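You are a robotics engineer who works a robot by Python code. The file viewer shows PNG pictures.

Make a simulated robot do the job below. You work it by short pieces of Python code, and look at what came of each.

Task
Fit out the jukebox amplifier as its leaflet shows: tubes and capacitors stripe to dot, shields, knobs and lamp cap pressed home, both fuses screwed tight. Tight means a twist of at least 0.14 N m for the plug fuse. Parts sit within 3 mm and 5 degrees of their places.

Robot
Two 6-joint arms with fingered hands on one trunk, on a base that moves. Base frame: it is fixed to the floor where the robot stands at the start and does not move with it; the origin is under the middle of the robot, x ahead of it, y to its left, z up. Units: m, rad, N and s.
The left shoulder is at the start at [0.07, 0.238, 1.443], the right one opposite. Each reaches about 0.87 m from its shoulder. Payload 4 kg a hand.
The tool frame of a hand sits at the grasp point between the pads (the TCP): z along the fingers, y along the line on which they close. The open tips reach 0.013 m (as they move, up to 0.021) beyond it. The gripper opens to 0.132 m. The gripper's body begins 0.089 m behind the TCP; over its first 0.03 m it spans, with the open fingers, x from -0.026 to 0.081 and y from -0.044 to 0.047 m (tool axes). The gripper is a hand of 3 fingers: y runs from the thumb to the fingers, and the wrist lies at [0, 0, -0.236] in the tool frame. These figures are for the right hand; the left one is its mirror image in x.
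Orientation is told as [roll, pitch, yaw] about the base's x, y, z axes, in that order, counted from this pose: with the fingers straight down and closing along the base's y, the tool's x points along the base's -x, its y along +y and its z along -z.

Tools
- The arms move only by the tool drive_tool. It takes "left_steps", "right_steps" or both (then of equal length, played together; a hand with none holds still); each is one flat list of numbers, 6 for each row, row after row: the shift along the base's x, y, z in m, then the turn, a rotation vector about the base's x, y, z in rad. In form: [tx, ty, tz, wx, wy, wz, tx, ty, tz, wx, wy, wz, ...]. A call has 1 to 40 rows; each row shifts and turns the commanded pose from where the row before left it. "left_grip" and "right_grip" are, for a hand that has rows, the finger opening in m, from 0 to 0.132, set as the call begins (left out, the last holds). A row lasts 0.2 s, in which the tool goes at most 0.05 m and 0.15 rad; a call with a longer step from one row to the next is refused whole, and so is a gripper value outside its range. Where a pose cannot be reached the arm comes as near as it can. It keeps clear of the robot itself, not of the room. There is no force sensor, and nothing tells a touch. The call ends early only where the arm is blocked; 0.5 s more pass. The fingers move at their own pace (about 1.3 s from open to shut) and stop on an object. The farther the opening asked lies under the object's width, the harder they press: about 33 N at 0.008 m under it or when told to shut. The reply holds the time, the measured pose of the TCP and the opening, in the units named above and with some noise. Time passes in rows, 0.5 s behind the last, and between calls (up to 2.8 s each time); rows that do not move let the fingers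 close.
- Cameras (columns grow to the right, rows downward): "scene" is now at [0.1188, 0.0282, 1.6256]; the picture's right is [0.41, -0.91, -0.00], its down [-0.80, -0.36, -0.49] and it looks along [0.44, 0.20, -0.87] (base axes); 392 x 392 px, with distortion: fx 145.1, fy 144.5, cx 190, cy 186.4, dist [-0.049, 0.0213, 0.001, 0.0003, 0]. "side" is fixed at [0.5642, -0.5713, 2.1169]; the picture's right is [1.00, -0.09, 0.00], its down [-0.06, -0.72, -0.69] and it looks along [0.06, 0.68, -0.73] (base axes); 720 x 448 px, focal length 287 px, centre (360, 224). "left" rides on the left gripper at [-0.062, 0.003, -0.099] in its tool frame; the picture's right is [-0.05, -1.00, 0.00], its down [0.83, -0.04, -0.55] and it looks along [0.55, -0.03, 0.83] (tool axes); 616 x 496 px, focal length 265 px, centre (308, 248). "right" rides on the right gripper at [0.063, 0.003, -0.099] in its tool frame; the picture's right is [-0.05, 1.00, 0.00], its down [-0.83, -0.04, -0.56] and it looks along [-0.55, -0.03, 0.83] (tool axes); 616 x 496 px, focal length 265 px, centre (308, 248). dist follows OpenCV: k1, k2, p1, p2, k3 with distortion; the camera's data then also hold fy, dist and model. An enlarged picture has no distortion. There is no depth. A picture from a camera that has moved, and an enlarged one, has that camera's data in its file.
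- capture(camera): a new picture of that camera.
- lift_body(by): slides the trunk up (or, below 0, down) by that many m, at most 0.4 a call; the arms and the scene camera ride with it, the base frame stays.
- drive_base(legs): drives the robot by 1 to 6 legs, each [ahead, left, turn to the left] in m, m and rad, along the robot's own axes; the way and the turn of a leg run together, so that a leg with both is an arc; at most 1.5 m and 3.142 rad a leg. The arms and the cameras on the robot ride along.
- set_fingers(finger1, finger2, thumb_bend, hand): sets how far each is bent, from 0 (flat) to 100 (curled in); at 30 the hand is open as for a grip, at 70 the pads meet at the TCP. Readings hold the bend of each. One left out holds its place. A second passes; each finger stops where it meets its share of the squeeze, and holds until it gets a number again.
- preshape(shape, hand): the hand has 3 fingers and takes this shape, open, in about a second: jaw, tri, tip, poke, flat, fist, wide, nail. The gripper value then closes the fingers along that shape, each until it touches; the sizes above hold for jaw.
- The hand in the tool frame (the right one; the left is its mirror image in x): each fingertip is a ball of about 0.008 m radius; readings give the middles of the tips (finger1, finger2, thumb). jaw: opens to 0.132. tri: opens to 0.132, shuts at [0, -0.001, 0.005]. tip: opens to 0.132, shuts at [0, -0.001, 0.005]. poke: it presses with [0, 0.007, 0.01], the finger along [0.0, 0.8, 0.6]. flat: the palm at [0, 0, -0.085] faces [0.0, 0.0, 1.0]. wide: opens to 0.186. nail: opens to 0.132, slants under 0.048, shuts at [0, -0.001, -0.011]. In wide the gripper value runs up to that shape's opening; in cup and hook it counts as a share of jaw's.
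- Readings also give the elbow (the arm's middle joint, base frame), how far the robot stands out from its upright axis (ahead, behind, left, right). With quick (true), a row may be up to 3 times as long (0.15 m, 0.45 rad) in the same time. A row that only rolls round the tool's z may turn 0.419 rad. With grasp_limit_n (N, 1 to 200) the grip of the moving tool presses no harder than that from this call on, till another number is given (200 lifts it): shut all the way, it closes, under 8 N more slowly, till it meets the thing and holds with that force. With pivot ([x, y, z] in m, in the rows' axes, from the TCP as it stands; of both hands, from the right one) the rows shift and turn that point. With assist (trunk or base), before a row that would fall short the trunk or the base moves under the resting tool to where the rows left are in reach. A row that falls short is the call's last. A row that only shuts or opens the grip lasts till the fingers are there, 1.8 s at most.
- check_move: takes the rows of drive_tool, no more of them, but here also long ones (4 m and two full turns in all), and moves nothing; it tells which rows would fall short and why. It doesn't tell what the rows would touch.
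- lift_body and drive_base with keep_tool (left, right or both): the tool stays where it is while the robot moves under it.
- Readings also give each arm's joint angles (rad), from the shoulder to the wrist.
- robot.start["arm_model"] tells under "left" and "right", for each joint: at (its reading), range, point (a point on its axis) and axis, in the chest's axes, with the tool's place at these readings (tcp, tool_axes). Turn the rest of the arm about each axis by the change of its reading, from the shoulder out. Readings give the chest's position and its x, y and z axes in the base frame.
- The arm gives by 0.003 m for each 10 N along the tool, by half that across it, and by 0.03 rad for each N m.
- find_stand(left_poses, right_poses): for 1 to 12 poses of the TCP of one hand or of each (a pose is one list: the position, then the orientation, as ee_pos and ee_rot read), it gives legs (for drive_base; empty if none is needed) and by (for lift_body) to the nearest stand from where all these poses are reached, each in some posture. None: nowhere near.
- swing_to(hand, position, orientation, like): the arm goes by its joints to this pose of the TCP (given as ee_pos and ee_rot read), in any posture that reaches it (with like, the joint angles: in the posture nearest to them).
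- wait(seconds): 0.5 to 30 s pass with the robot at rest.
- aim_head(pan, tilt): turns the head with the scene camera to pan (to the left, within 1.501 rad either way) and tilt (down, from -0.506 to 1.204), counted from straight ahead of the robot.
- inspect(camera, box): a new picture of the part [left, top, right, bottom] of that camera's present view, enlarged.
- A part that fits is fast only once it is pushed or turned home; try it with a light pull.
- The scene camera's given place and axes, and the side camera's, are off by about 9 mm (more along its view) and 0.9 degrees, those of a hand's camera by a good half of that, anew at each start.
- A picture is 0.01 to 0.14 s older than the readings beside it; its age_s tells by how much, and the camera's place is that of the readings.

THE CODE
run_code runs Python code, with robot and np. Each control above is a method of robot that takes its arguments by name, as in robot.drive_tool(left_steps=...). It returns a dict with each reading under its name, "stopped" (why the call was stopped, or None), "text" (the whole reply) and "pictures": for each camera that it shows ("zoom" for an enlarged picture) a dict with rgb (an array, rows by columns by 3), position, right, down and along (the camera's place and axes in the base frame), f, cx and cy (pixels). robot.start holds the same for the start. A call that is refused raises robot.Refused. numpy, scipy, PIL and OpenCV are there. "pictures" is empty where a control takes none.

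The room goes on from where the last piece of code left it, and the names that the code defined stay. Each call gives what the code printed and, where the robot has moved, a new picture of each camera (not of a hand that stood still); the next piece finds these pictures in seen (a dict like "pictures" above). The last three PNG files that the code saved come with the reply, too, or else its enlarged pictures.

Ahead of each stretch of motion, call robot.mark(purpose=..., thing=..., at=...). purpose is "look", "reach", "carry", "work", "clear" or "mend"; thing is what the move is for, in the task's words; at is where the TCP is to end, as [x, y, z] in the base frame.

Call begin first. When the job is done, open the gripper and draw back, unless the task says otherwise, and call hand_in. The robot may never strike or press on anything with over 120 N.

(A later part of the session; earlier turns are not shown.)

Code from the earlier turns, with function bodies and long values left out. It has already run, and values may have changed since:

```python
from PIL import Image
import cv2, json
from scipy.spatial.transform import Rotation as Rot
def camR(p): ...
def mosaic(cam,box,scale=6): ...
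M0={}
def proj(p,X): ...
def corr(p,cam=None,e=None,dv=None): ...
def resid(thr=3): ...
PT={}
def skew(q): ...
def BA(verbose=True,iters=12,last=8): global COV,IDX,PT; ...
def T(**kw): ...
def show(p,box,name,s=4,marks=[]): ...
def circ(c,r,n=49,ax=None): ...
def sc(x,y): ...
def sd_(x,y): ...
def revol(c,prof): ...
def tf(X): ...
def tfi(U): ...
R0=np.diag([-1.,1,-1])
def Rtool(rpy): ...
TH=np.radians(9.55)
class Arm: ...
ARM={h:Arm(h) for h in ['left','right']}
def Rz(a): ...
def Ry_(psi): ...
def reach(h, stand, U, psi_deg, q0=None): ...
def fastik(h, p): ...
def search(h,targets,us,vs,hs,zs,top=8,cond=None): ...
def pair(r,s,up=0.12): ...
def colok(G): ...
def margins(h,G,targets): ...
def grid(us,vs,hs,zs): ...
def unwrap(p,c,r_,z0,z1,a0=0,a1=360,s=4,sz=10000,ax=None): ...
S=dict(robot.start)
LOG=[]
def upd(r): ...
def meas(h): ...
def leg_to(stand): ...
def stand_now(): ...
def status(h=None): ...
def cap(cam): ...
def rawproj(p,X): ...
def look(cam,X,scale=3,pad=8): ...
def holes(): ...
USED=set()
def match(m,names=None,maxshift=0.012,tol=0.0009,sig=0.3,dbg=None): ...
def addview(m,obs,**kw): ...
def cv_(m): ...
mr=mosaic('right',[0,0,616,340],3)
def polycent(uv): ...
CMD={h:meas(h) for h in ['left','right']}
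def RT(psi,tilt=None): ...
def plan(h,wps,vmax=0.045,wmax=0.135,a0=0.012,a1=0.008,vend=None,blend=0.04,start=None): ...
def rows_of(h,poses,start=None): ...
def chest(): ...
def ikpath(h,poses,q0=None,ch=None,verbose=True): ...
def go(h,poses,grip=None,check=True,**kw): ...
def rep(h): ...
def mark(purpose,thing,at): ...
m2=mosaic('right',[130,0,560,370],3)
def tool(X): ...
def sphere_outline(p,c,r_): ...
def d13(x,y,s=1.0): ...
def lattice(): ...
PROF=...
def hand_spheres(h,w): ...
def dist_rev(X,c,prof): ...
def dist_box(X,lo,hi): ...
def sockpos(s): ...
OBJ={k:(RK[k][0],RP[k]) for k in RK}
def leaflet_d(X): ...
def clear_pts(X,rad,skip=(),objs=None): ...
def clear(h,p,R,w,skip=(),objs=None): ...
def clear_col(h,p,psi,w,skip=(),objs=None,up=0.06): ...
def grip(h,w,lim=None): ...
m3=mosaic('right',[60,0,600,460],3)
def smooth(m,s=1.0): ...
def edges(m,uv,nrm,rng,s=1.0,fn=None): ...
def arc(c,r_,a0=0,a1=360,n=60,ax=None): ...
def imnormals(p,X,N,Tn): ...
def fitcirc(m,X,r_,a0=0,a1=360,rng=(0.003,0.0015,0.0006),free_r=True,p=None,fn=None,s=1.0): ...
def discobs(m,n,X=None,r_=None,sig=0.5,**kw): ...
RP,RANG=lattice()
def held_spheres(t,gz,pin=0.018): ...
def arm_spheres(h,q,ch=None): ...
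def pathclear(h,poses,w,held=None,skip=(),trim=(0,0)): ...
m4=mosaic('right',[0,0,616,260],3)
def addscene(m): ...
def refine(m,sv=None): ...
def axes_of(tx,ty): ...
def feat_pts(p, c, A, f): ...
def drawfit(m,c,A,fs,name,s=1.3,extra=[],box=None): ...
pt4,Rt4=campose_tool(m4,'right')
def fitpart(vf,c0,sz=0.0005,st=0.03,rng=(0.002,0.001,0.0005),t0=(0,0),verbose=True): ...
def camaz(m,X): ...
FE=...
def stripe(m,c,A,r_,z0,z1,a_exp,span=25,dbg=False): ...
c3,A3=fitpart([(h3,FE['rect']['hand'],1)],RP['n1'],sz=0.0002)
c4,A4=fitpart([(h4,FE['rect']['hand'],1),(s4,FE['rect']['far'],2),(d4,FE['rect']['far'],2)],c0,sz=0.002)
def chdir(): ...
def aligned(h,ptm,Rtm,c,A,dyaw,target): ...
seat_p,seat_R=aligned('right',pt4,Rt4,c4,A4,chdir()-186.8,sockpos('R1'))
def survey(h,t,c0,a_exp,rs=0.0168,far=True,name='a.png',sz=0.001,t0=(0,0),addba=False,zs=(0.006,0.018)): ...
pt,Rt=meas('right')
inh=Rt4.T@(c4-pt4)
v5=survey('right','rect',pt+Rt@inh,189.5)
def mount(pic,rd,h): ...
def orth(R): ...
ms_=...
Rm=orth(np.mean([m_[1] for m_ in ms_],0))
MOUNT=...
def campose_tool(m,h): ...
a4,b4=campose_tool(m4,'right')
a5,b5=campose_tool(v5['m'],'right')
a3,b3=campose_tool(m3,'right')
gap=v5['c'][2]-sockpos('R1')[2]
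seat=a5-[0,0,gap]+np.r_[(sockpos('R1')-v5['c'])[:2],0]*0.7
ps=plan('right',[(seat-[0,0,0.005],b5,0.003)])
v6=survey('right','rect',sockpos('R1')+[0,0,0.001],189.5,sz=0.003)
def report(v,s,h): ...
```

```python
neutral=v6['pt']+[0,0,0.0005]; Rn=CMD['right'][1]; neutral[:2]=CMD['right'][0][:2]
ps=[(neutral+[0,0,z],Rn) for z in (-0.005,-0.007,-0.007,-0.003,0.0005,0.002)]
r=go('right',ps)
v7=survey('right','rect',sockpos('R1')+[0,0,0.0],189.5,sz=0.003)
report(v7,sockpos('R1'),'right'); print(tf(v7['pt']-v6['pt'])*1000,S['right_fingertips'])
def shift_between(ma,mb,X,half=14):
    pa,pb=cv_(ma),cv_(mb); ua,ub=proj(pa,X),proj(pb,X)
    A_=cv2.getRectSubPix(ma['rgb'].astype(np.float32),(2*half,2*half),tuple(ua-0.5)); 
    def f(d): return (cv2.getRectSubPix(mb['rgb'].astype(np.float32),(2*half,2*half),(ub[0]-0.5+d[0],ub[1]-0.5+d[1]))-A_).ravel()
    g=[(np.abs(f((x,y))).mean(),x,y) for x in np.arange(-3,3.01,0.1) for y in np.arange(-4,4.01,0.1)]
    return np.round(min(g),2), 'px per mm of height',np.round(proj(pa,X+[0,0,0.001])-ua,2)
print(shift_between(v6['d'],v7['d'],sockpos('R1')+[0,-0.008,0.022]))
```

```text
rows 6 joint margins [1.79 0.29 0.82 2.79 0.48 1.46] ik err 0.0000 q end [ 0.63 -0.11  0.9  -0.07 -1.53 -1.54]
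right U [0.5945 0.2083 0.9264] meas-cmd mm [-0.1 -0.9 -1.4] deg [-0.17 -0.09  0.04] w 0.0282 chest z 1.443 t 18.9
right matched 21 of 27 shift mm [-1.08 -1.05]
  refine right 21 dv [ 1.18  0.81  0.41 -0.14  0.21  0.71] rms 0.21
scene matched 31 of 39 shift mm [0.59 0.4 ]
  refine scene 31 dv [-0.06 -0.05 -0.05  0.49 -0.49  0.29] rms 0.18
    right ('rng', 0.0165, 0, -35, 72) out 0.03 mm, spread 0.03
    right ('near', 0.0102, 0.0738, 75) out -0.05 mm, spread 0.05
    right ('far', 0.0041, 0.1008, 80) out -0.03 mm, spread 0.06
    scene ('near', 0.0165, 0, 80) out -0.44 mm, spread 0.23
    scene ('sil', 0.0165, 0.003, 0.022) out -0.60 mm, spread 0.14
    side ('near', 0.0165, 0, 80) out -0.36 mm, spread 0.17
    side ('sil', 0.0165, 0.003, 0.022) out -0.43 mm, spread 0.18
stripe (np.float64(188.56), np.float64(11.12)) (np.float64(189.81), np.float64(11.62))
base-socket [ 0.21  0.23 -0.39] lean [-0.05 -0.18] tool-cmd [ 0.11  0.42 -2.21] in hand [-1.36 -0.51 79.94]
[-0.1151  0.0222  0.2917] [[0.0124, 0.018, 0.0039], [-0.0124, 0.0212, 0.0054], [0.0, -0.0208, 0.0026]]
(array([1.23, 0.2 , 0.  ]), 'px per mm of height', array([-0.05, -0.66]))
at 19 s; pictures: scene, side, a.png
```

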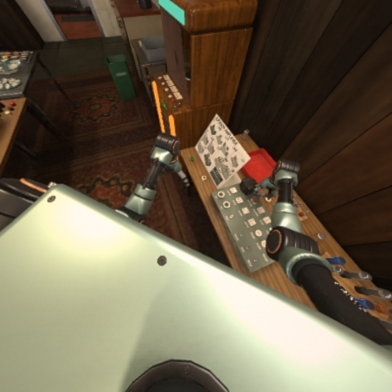

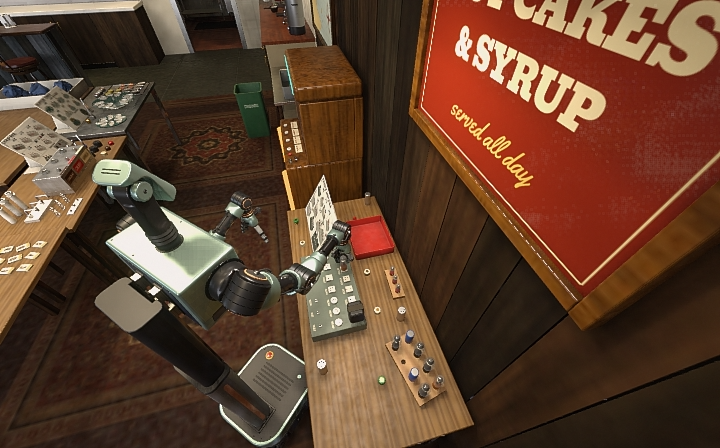

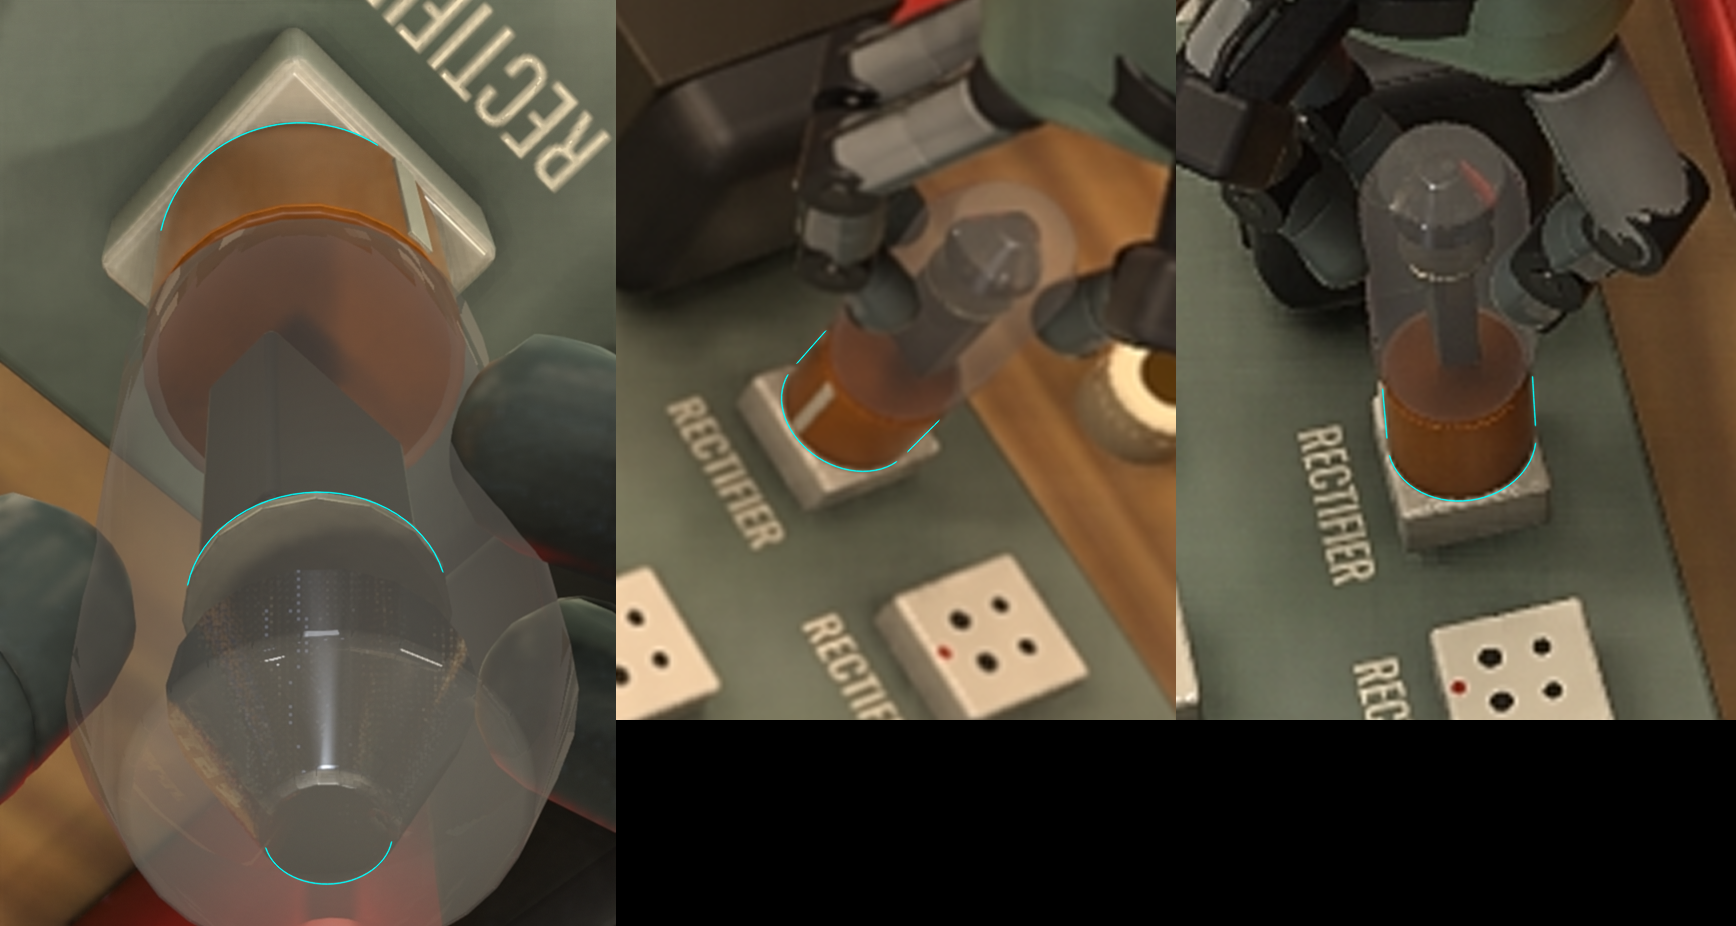

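```python
USED.add('R1'); OBJ['R1']=('rect',sockpos('R1'))
def yawscan(h,src,dst,gz,w,dpsi,rng,wplace=None):
    for psi in rng:
        a=clear_col(h,OBJ[src][1]+[0,0,gz],psi,w,[src]); b=clear_col(h,dst+[0,0,gz],psi+dpsi,wplace or w,[src])
        print(psi,'%.4f %s'%a,'| place %d %.4f %s'%(psi+dpsi,*b))
yawscan('right','f3',sockpos('R2'),0.08,0.044,77.6,range(-50,0,5))
def standpose(stand):
    X=tfi([stand[0],stand[1],0]); return np.array([X[0],X[1],stand[3] if len(stand)>3 else S['chest position'][2]]),Rz(np.radians(stand[2])+TH)
def carry_wps(p0,R0_,hov,Rp,via,lift=0.03):
    return [(p0+[0,0,lift],R0_,0.015)]+[(v,None) for v in via]+[(hov+[0,0,0.035],Rp),(hov,Rp)]
def try_stand(h,stand,poses,qs=None):
    q0=qs if qs is not None else ARM[h].at
    ch=standpose(stand); q,e=ARM[h].ik(ch[1].T@(poses[0][0]-ch[0]),ch[1].T@poses[0][1],S[h+'_joint angles'],lim=True)
    print(stand,end=' '); return ikpath(h,poses,q0=q,ch=ch)
g=RP['f3']+[0,0,0.08]; hov=sockpos('R2')+[0,0,0.08+0.02]
ps=plan('right',carry_wps(g,RT(-28),hov,RT(49.6),[g+[0,0,0.155],tfi([0.66,0.0,1.01])]),blend=[0.006,0.03,0.1,0.03],start=(g,RT(-28)))
g2=RP['f0']+[0,0,0.055]; hov2=sockpos('F1')+[0,0,0.055+0.02]
ps2=plan('right',carry_wps(g2,RT(-28),hov2,RT(49.6),[g2+[0,0,0.12],tfi([0.68,0.03,0.96])]),blend=[0.006,0.03,0.1,0.03],start=(g2,RT(-28)))
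g3=RP['n2']+[0,0,0.055]; hov3=sockpos('F2')+[0,0,0.055+0.02]
ps3=plan('right',carry_wps(g3,RT(-28),hov3,RT(49.6),[g3+[0,0,0.15],tfi([0.63,-0.03,1.0])]),blend=[0.006,0.03,0.1,0.03],start=(g3,RT(-28)))
for stand in [(0.12,-0.22,50),(0.11,-0.24,50),(0.10,-0.25,50)]:
    for q_ in (ps,ps2,ps3): try_stand('right',stand,q_)
```

```text
-50 0.0105 n3 | place 27 -0.0039 R1
-45 0.0135 n3 | place 32 -0.0020 R1
-40 0.0131 f2 | place 37 0.0006 R1
-35 0.0098 f2 | place 42 0.0035 R1
-30 0.0067 f2 | place 47 0.0068 R1
-25 0.0039 f2 | place 52 0.0102 R1
-20 0.0015 f2 | place 57 0.0137 R1
-15 -0.0003 f2 | place 62 0.0174 R1
-10 -0.0016 f2 | place 67 0.0210 R1
-5 -0.0025 f2 | place 72 0.0239 R1
(0.12, -0.22, 50) rows 23 joint margins [0.67 0.19 0.68 1.26 0.06 1.55] ik err 0.0000 q end [ 0.62 -0.21  0.96 -0.17 -1.59 -1.44]
(0.12, -0.22, 50) rows 17 joint margins [1.35 0.25 0.86 2.19 0.25 1.48] ik err 0.0000 q end [ 0.42 -0.15  1.21 -0.14 -1.64 -1.51]
(0.12, -0.22, 50) rows 19 joint margins [-0.29 -0.66  0.67 -0.35  0.87  1.45] ik err 0.0318 q end [-1.44  3.22  1.46  3.19 -0.25 -1.53]
(0.11, -0.24, 50) rows 23 joint margins [0.94 0.19 0.6  1.51 0.08 1.57] ik err 0.0000 q end [ 0.73 -0.2   0.77 -0.15 -1.51 -1.42]
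(0.11, -0.24, 50) rows 17 joint margins [1.44 0.25 0.74 2.26 0.28 1.5 ] ik err 0.0000 q end [ 0.5  -0.15  1.08 -0.13 -1.59 -1.49]
(0.11, -0.24, 50) rows 19 joint margins [0.62 0.31 0.73 1.49 0.06 1.45] ik err 0.0000 q end [ 0.33 -0.09  1.35 -0.08 -1.68 -1.55]
(0.1, -0.25, 50) rows 23 joint margins [1.08 0.21 0.49 1.62 0.1  1.58] ik err 0.0000 q end [ 0.82 -0.19  0.61 -0.13 -1.44 -1.41]
(0.1, -0.25, 50) rows 17 joint margins [1.51 0.26 0.63 2.3  0.31 1.51] ik err 0.0000 q end [ 0.56 -0.14  0.99 -0.12 -1.56 -1.49]
(0.1, -0.25, 50) rows 19 joint margins [0.78 0.32 0.79 1.61 0.08 1.46] ik err 0.0000 q end [ 0.38 -0.08  1.29 -0.07 -1.66 -1.54]
at 19 s; pictures: none, as the robot has not moved
```

```python
def pre_base(stand,p,R):
    """pose now that becomes (p,R) once the base has gone to stand"""
    c1,R1=standpose(stand); x,y,th=S['robot x, y, heading']; c0=np.array([x,y,c1[2]]); R0_=Rz(th)
    return R0_@R1.T@(p-c1)+c0,R0_@R1.T@R
def base_sweep(h,stand,w,held=None,pose=None):
    x,y,th=S['robot x, y, heading']; lg=leg_to(stand); p,R=pose or CMD[h]; out=(9,None); hs=hand_spheres(h,w)
    if held is not None: hs=np.r_[hs,held]
    q=ikpath(h,[(p,R)],verbose=False)[2][0]; sp=np.r_[np.c_[hs[:,:3]@R.T+p,hs[:,3]],arm_spheres(h,q)]
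    loc=(sp[:,:3]-[x,y,0])@Rz(th)
    for t in np.linspace(0,1,15):
        a=lg[2]*t; V=np.eye(2) if abs(a)<1e-6 else np.array([[np.sin(a),-(1-np.cos(a))],[1-np.cos(a),np.sin(a)]])/a
        d=Rz(th)@np.r_[V@np.array(lg[:2])*t,0]; X=loc@Rz(th+a).T+[x,y,0]+d
        out=min(out,clear_pts(X,sp[:,3]),key=lambda t:t[0])
    print('  base sweep',h,'%.4f %s'%out)
def move_base(stand):
    x,y,th=S['robot x, y, heading']; r=upd(robot.drive_base(legs=[leg_to(stand)])); x2,y2,th2=S['robot x, y, heading']
    D=Rz(th2-th)
    for h in CMD: CMD[h]=(D@(CMD[h][0]-[x,y,0])+[x2,y2,0],D@CMD[h][1])
    print('stand',np.round(stand_now(),3)); rep('right'); rep('left'); return r
def release_rows(h): return [CMD[h]]
B_=(0.10,-0.25,50)
hp,hR=pre_base(B_,RP['f3']+[0,0,0.155],RT(-30))
p0,R0c=CMD['right']
ps=plan('right',[(p0+[0,0,0.055],R0c,0.025),(p0+tfi([0.05,-0.1,0.075]),None),(hp,hR)],blend=[0.015,0.1])
ikpath('right',ps); pathclear('right',ps,0.044,skip=['R1']); pathclear('right',ps[3:],0.044); base_sweep('right',B_,0.044,pose=(hp,hR)); base_sweep('left',B_,0.132)
mark('clear','rectifier tube',p0+[0,0,0.06])
r=grip('right',0.045)
mark('reach','rectifier tube',RP['f3']+[0,0,0.08])
r=go('right',ps)
r=move_base(B_)
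```

```text
rows 19 joint margins [1.18 0.28 0.89 1.82 0.16 1.45] ik err 0.0000 q end [ 0.08  0.98  0.93  1.04 -1.3  -0.72]
  clearance hand 0.0269 trafoL row 0 of 19
  clearance arm 0.1122 wall row 18 of 19
  clearance hand 0.0281 R1 row 0 of 16
  clearance arm 0.1122 wall row 15 of 16
  base sweep right 0.0240 f2
  base sweep left 0.2087 chassis
right U [0.5938 0.209  0.9282] meas-cmd mm [-0.8 -0.2  0.4] deg [-0.09 -0.01  0.04] w 0.0451 chest z 1.4426 t 20.1
tips [[0.0123, 0.0301, 0.004], [-0.0127, 0.03, 0.0051], [0.0001, -0.0322, 0.0043]] [57.0, 56.0, 56.0]
rows 19 joint margins [1.21 0.28 0.87 1.84 0.16 1.45] ik err 0.0000 q end [ 0.11  0.97  0.9   1.02 -1.31 -0.73]
right U [ 0.7866 -0.3208  0.9359] meas-cmd mm [0.  0.3 0.7] deg [-0.39  0.14  0.36] w 0.0454 chest z 1.4429 t 25.1
stand [ 0.099 -0.25  50.267  1.441]
right U [ 0.8535 -0.4109  0.9353] meas-cmd mm [ 0.9 -2.3  0.1] deg [-0.26 -0.11  0.07] w 0.0454 chest z 1.4412 t 27.1
left U [0.1813 0.2692 1.0035] meas-cmd mm [ 4.1 -0.6  1.1] deg [-0.04 -0.04 -0.34] w 0.132 chest z 1.4412 t 27.1
at 27 s; pictures: scene, right, left, side
```

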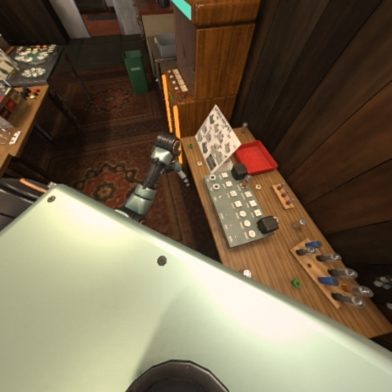

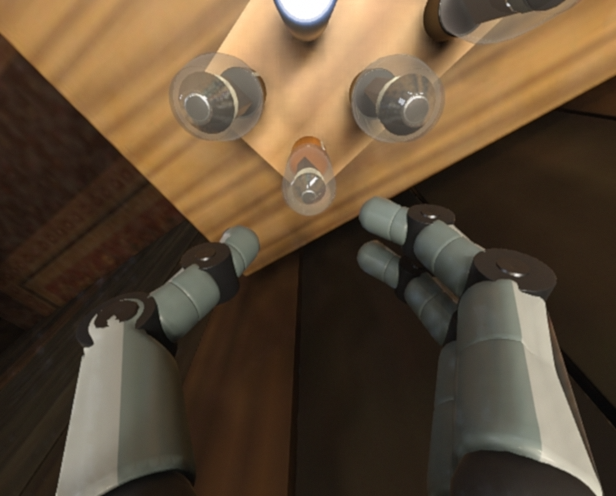

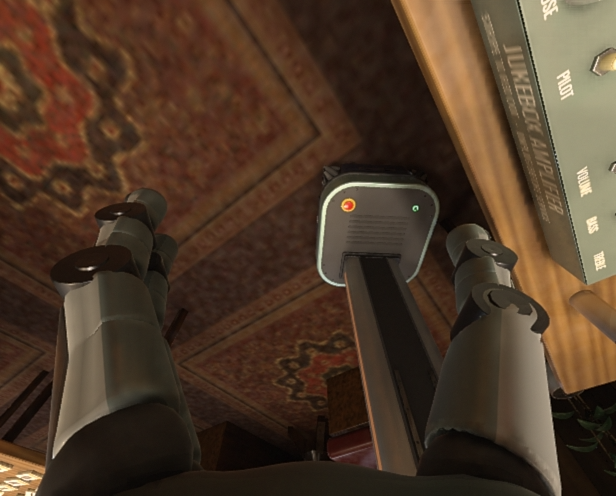

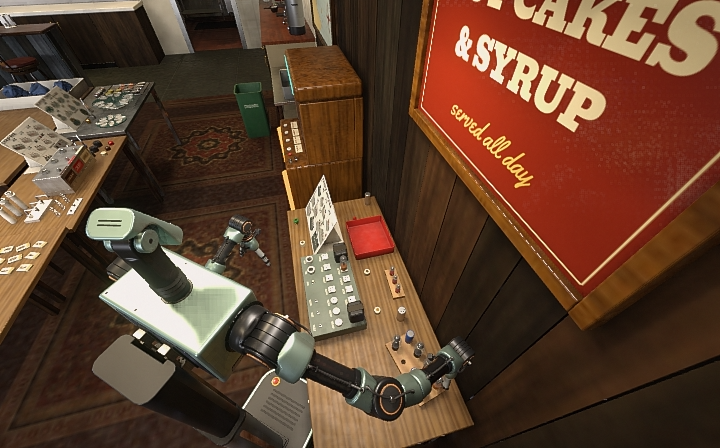

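```python
def loose(m): m['view']=dict(cam=m['cam'],pic={a:b for a,b in m.items() if a!='rgb'},obs={},dv=np.zeros(6)); return m
def spot(h,t,c0,name='a.png',st=0.002,rng=(0.003,0.0015,0.0007,0.0004),a_exp=None,rs=0.0168,zs=(0.006,0.018)):
    r_=max(q[0] for q in PROF[t]); top=PROF[t][-1][1]
    X=np.r_[circ(c0,r_,9),circ(c0+[0,0,top],r_,9)]
    hh=loose(look(h,X,6,6)); c,A=fitpart([(hh,FE[t]['hand'],1)],c0,sz=0.0002,st=st,rng=rng)
    pt,Rt=campose_tool(hh,h); print('part - expected',np.round(tf(c-c0)*1000,2),'lean',np.round(np.degrees(tf(A[:,2])[:2]),2),'tool-cmd',np.round(tf(pt-CMD[h][0])*1000,2))
    out=dict(h=hh,c=c,A=A,pt=pt,Rt=Rt)
    if a_exp is not None: out['stripe']=stripe(hh,c,A,rs,*zs,a_exp); print('stripe',out['stripe'])
    drawfit(hh,c,A,FE[t]['hand'],name,1.0); return out
FE['rect']['hand']=[('rng',0.0165,0,-35,72),('near',0.0102,0.0738,75),('far',0.0041,0.1008,80)]
FE['rect']['far']=[('near',0.0161,0,80),('sil',0.0161,0.003,0.022)]
sp=spot('right','rect',RP['f3'],a_exp=112)
mo=loose(mosaic('right',[160,45,455,150],6)); off=sp['c']-RP['f3']
mk=[]
for k in ['n3','f2']:
    X=RP[k]+off; mk+=[circ(X,0.0165),circ(X+[0,0,0.026],0.0165),circ(X+[0,0,0.088],0.014),circ(X+[0,0,0.116],0.0055)]
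H,W=mo['rgb'].shape[:2]; show(cv_(mo),[0,0,W,H],'b.png',1,mk)
```

```text
right ('rng', 0.0165, 0, -35, 72) out -0.04 mm, spread 0.03
    right ('near', 0.0102, 0.0738, 75) out 0.07 mm, spread 0.04
    right ('far', 0.0041, 0.1008, 80) out 0.05 mm, spread 0.07
part - expected [ 0.18 -0.32  0.01] lean [-0.03 -0.02] tool-cmd [ 1.06 -4.2  -0.46]
stripe (np.float64(111.62), np.float64(11.25))
at 27 s; pictures: a.png, b.png
```

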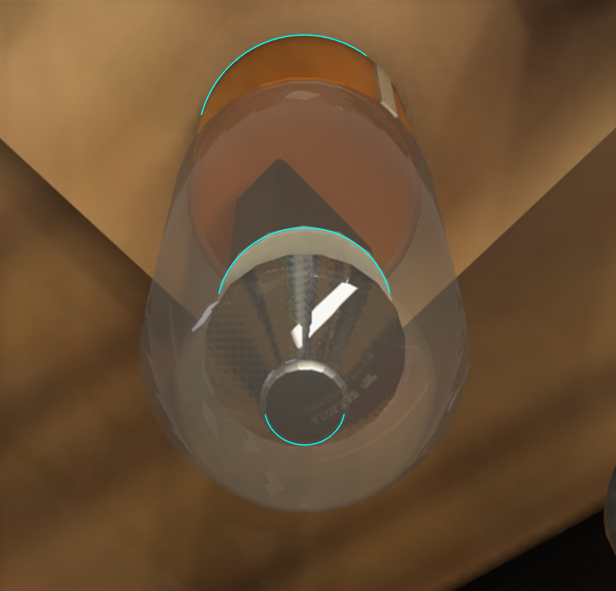

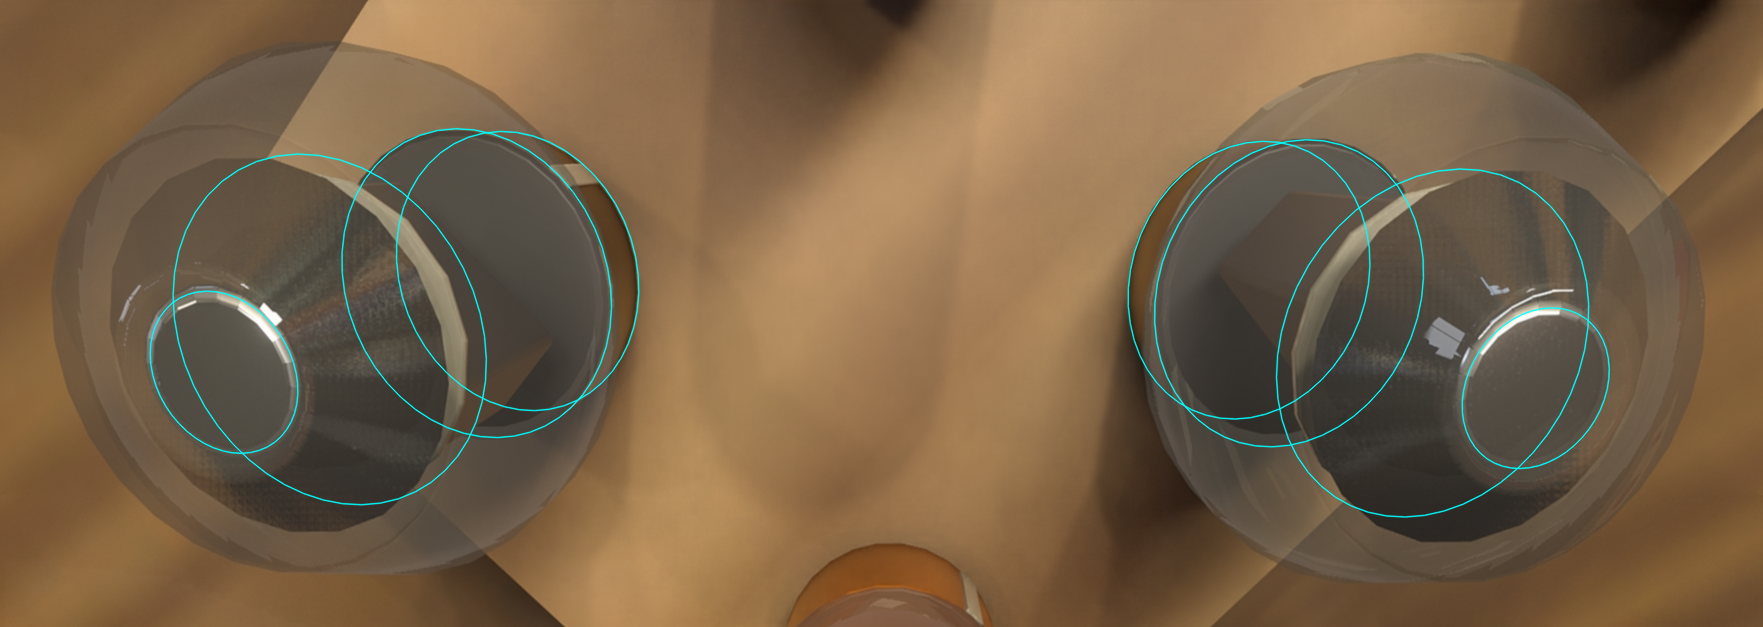

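```python
def pick(h,sp,psi,gz,thing,w,lim=20,inh=(-0.0005,-0.0001),wrange=None,vslow=0.022):
    CMD[h]=(sp['pt'],sp['Rt']); R=RT(psi); sgn=1 if h=='right' else -1
    g=sp['c']+[0,0,gz]-R@np.array([inh[0]*sgn,inh[1],0]); mark('reach',thing,g)
    dz=CMD[h][0][2]-g[2]
    go(h,plan(h,[(g+[0,0,dz*0.65],R),(g,R,vslow)],blend=0.01),grip=w)
    grip(h,0.0,lim)
    if wrange and not wrange[0]<S[h+'_gripper_width']<wrange[1]: raise RuntimeError('unexpected grip width')
    return g
g=pick('right',sp,-30,0.08,'rectifier tube',0.045,wrange=(0.022,0.034))
del OBJ['f3']
PSI_P=-30+chdir()-np.degrees(RANG)
hov=sockpos('R2')+[0,0,0.08+0.022]
ps=plan('right',carry_wps(g,RT(-30),hov,RT(PSI_P),[g+[0,0,0.158],tfi([0.66,0.0,1.015])]),blend=[0.006,0.025,0.1,0.03])
pathclear('right',ps,0.028,held_spheres('rect',0.08),trim=(3,0))
mark('carry','rectifier tube',sockpos('R2')+[0,0,0.08])
r=go('right',ps)
def guess(h,gz):
    pt,Rt=CMD[h]; return pt+Rt@np.array([-0.0005*(1 if h=='right' else -1),0,gz])
v=survey('right','rect',guess('right',0.08),189.5,sz=0.001); report(v,sockpos('R2'),'right')
```

```text
rows 6 joint margins [1.26 1.21 0.44 1.85 0.71 2.05] ik err 0.0000 q end [ 0.36  0.81  0.47  0.84 -1.14 -0.95]
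right U [ 0.851  -0.4111  0.86  ] meas-cmd mm [-1.2  1.4 -0.2] deg [-0.23  0.07 -0.06] w 0.0454 chest z 1.4433 t 29.3
right U [ 0.8509 -0.4113  0.86  ] meas-cmd mm [-1.4  1.2 -0.2] deg [-0.33  0.12 -0.18] w 0.0281 chest z 1.4433 t 30.6
tips [[0.0118, 0.0202, 0.0059], [-0.0113, 0.023, 0.0047], [-0.0003, -0.0242, 0.0043]] [62.0, 61.0, 61.0]
  clearance hand 0.0103 f2 row 0 of 23
  clearance held 0.0177 chassis row 22 of 23
  clearance arm 0.0465 wall row 0 of 23
rows 23 joint margins [1.04 0.21 0.5  1.58 0.09 1.61] ik err 0.0000 q end [ 0.8  -0.19  0.65 -0.13 -1.46 -1.37]
right U [0.5935 0.1487 0.9484] meas-cmd mm [-1.5  0.5  0.4] deg [ 0.29 -0.11 -0.28] w 0.0264 chest z 1.4418 t 36.4
right matched 25 of 29 shift mm [ 0.05 -0.03]
  refine right 25 dv [-0.04  0.04 -0.55  0.24 -2.24  2.86] rms 0.31
scene matched 39 of 43 shift mm [0.6  0.69]
  refine scene 39 dv [-0.04 -0.11  0.24  0.64 -0.49  0.13] rms 0.17
    right ('rng', 0.0165, 0, -35, 72) out -0.01 mm, spread 0.05
    right ('near', 0.0102, 0.0738, 75) out -0.02 mm, spread 0.06
    right ('far', 0.0041, 0.1008, 80) out 0.02 mm, spread 0.09
    scene ('near', 0.0161, 0, 80) out 0.35 mm, spread 0.23
    scene ('sil', 0.0161, 0.003, 0.022) out 0.46 mm, spread 0.24
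    side ('near', 0.0161, 0, 80) out -0.01 mm, spread 0.14
    side ('sil', 0.0161, 0.003, 0.022) out -0.21 mm, spread 0.22
stripe (np.float64(186.38), np.float64(11.25)) (np.float64(187.44), np.float64(11.88))
base-socket [-0.3   1.47 21.74] lean [0.36 1.49] tool-cmd [-0.62  1.65  0.47] in hand [ 0.22 -0.53 80.73]
at 36 s; pictures: scene, right, side, a.png
```

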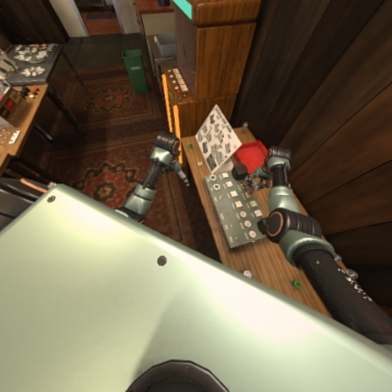

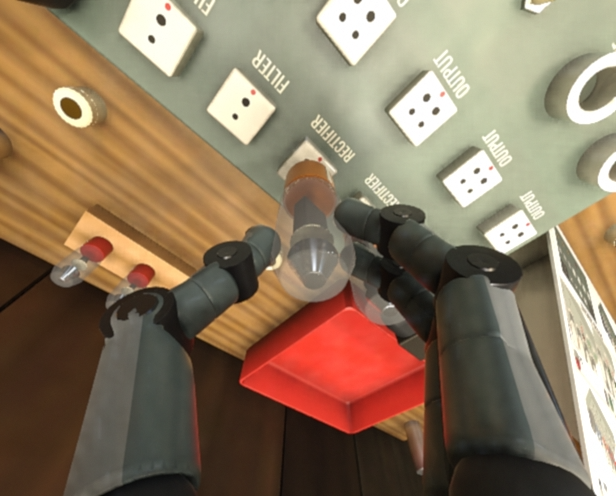

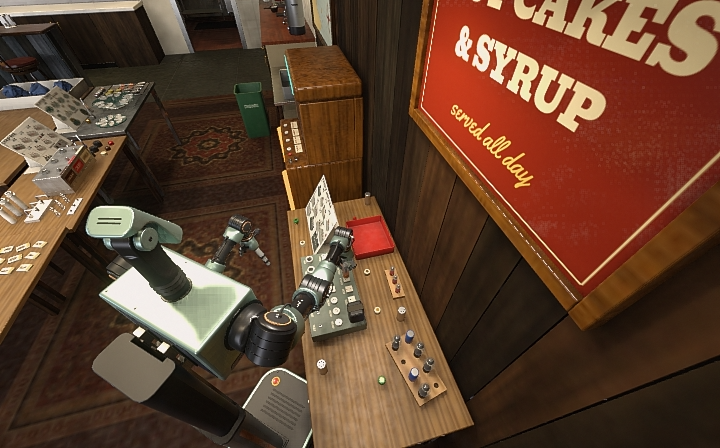

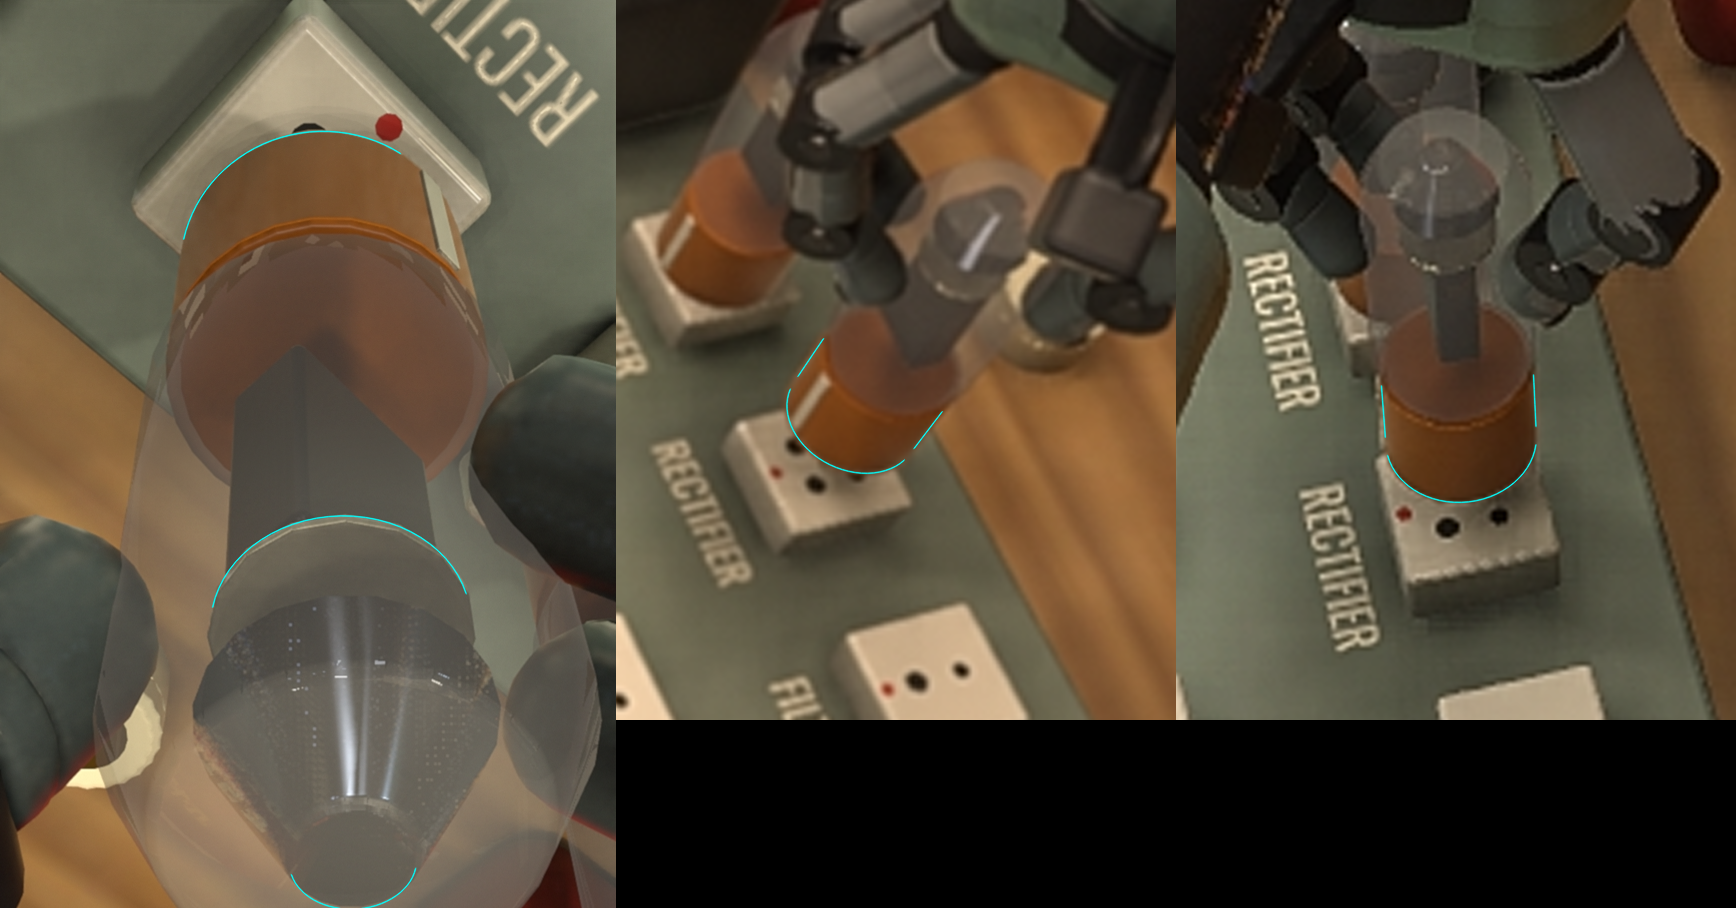

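```python
def insert(h,v,target,dyaw,thing,press=0.0065,pull=0.0015,entry=0.017,vin=0.004):
    CMD[h]=(v['pt'],v['Rt'])
    seat,R=aligned(h,v['pt'],v['Rt'],v['c'],v['A'],dyaw,target); mark('work',thing,seat)
    e=min(entry,v['c'][2]-target[2]-0.001)
    ps=plan(h,[(seat+[0,0,e],R,0.008),(seat-[0,0,press],R,vin)],blend=0.001,a0=0.006)
    if pull is not None: ps+=[(seat-[0,0,press],R),(seat-[0,0,press*0.4],R),(seat+[0,0,pull],R)]
    go(h,ps); return seat,R
seat,Rs=insert('right',v,sockpos('R2'),chdir()-187.3,'rectifier tube')
v=survey('right','rect',sockpos('R2'),189.5,sz=0.003); report(v,sockpos('R2'),'right')
```

```text
rows 12 joint margins [1.89 0.21 0.6  2.73 0.53 1.58] ik err 0.0000 q end [ 0.75 -0.18  0.68 -0.12 -1.42 -1.42]
right U [0.5956 0.1458 0.9263] meas-cmd mm [ 1.4 -0.4 -1.9] deg [-0.46  0.    0.19] w 0.0268 chest z 1.4415 t 39.1
right matched 18 of 23 shift mm [ 0.53 -0.45]
  refine right 18 dv [ 0.4  -0.08  1.15 -0.09 -1.61 -1.01] rms 0.39
scene matched 38 of 43 shift mm [0.57 0.52]
  refine scene 38 dv [-0.12 -0.11  0.07  0.59 -0.41  0.38] rms 0.14
    right ('rng', 0.0165, 0, -35, 72) out 0.00 mm, spread 0.03
    right ('near', 0.0102, 0.0738, 75) out -0.03 mm, spread 0.06
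    right ('far', 0.0041, 0.1008, 80) out -0.00 mm, spread 0.06
    scene ('near', 0.0161, 0, 80) out -0.09 mm, spread 0.23
    scene ('sil', 0.0161, 0.003, 0.022) out 0.15 mm, spread 0.34
    side ('near', 0.0161, 0, 80) out -0.01 mm, spread 0.16
    side ('sil', 0.0161, 0.003, 0.022) out 0.01 mm, spread 0.26
stripe (np.float64(188.69), np.float64(11.12)) (np.float64(189.94), np.float64(11.38))
base-socket [ 0.2   0.27 -0.63] lean [ 0.05 -0.07] tool-cmd [ 0.04  0.32 -1.9 ] in hand [-0.44 -0.24 80.96]
at 39 s; pictures: scene, right, side, a.png
```

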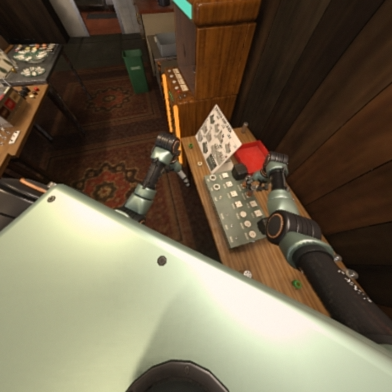

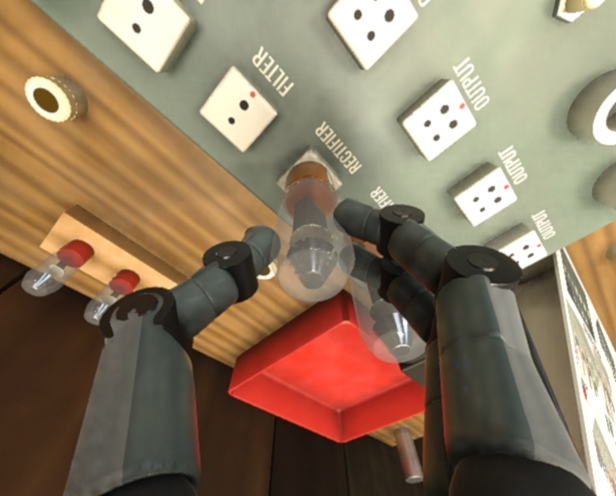

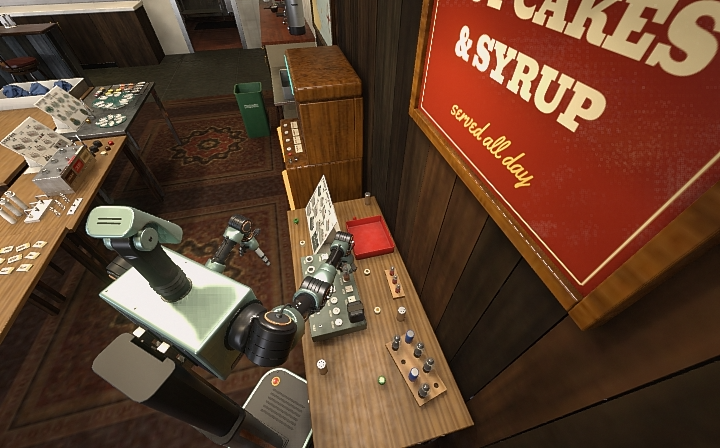

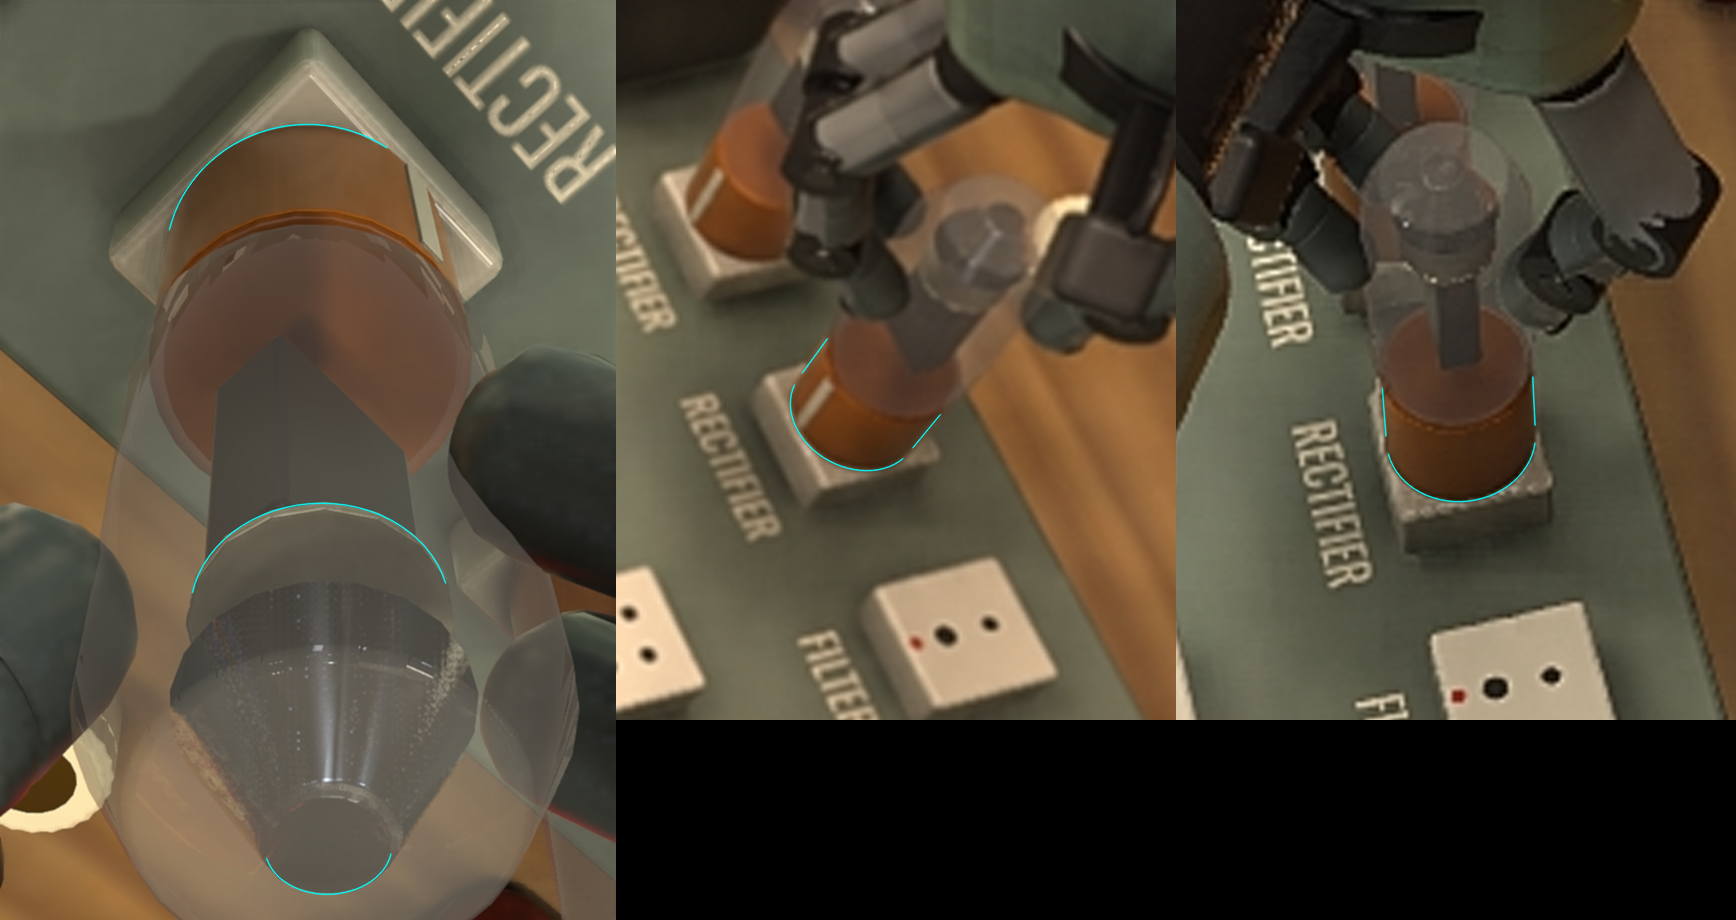

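```python
USED.add('R2'); OBJ['R2']=('rect',sockpos('R2'))
print(tf(sockpos('F1')),tf(sockpos('F2')),tf(sockpos('R2')))
for src in ['f0','n2']:
    print(src); yawscan('right',src,sockpos('F1'),0.068,0.044,77.6,range(-45,-10,5))
OBJ['F1']=('cap',sockpos('F1')); print('F2'); yawscan('right','n2',sockpos('F2'),0.068,0.044,77.6,range(-45,-10,5)); del OBJ['F1']
```

```text
[0.5949 0.0861 0.846 ] [0.5949 0.0261 0.8461] [0.595  0.1482 0.846 ]
f0
-45 0.0110 n0 | place 32 -0.0037 R2
-40 0.0141 n0 | place 37 -0.0009 R2
-35 0.0174 n0 | place 42 0.0022 R2
-30 0.0155 f1 | place 47 0.0056 R2
-25 0.0122 f1 | place 52 0.0091 R2
-20 0.0091 f1 | place 57 0.0127 R2
-15 0.0058 f1 | place 62 0.0164 R2
n2
-45 0.0008 f2 | place 32 -0.0037 R2
-40 0.0034 f2 | place 37 -0.0009 R2
-35 0.0061 f2 | place 42 0.0022 R2
-30 0.0092 f2 | place 47 0.0056 R2
-25 0.0122 n3 | place 52 0.0091 R2
-20 0.0091 n3 | place 57 0.0127 R2
-15 0.0058 n3 | place 62 0.0164 R2
F2
-45 0.0008 f2 | place 32 -0.0009 F1
-40 0.0034 f2 | place 37 0.0010 F1
-35 0.0061 f2 | place 42 0.0035 F1
-30 0.0092 f2 | place 47 0.0065 F1
-25 0.0122 n3 | place 52 0.0097 F1
-20 0.0091 n3 | place 57 0.0131 F1
-15 0.0058 n3 | place 62 0.0161 F1
at 39 s; pictures: none, as the robot has not moved
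```

```python
def leave_to(h,thing_old,thing_new,w,hovp,R,at,vias,rise=0.055,skip=(),wnew=None,blend=None):
    p0,Rc=CMD[h]
    ps=plan(h,[(p0+[0,0,rise],Rc,0.025)]+[(q,None) for q in vias]+[(hovp+[0,0,0.04],R),(hovp,R)],blend=blend or [0.015]+[0.1]*len(vias)+[0.03])
    pathclear(h,ps,w,skip=skip); pathclear(h,ps[4:],wnew or w); mm,em,Q=ikpath(h,ps)
    if mm.min()<0 or em>0.002: raise RuntimeError('reach')
    mark('clear',thing_old,p0+[0,0,rise]); grip(h,w)
    mark('reach',thing_new,at)
    if wnew is None: go(h,ps)
    else: go(h,ps[:4]); go(h,ps[4:],grip=wnew)
leave_to('right','rectifier tube','capacitor',0.044,RP['f0']+[0,0,0.115],RT(-24),RP['f0']+[0,0,0.068],[tfi([0.66,0.05,0.99])],skip=['R2'])
FE['cap']={'hand':[('rng',0.017,0,-40,72),('full',0.0137,0.0768,0)],'far':[('near',0.0168,0,80),('sil',0.0168,0.003,0.04)]}
sp=spot('right','cap',RP['f0'],a_exp=112,rs=0.0175,zs=(0.006,0.04))
for nm,r_,z,a0,a1 in [('rim',0.017,0,-40,70),('top',0.0137,0.0768,0,360)]:
    az=camaz(sp['h'],RP['f0']); c,rr,e=fitcirc(sp['h'],sp['c']+[0,0,z],r_,az+a0,az+a1,rng=(0.001,0.0005)); print(nm,np.round((Rz(-np.radians(az))@(c-sp['c']))*1000,2),rr,e)
print(PT['cap1'][2]-RP['f0'][2],PT['cap2'][2]-RP['f0'][2])
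```

```text
clearance hand 0.0129 R1 row 0 of 17
  clearance arm 0.0911 wall row 16 of 17
  clearance hand 0.0236 f1 row 12 of 13
  clearance arm 0.0911 wall row 12 of 13
rows 17 joint margins [1.49 0.21 0.7  2.3  0.24 1.56] ik err 0.0000 q end [ 0.37  0.57  0.98  0.54 -1.43 -0.59]
right U [0.5949 0.1454 0.9277] meas-cmd mm [ 0.6 -0.8 -0.5] deg [-0.46 -0.08  0.07] w 0.044 chest z 1.4418 t 40.2
tips [[0.0116, 0.03, 0.0048], [-0.0118, 0.0301, 0.0056], [0.0, -0.0298, 0.0048]] [57.0, 57.0, 57.0]
rows 17 joint margins [1.49 0.21 0.7  2.3  0.24 1.56] ik err 0.0000 q end [ 0.37  0.57  0.97  0.53 -1.43 -0.59]
right U [ 0.8072 -0.2081  0.895 ] meas-cmd mm [-0.5 -0.8 -0.2] deg [-0.06  0.15  0.3 ] w 0.0441 chest z 1.442 t 44.5
    right ('rng', 0.017, 0, -40, 72) out -0.08 mm, spread 0.08
    right ('full', 0.0137, 0.0768, 0) out 0.09 mm, spread 0.13
part - expected [ 0.05 -0.66 -0.01] lean [-0.06  0.04] tool-cmd [-0.33 -1.71 -0.27]
stripe (np.float64(108.88), np.float64(12.25))
rim [-0.7  -0.02  0.  ] 0.017558381212748185 0.22082597775515278
top [ 0.27 -0.06 76.8 ] 0.013836292282655397 0.24794168552419887
0.07598938424802615 0.07608901431754556
at 45 s; pictures: scene, right, side, a.png
```

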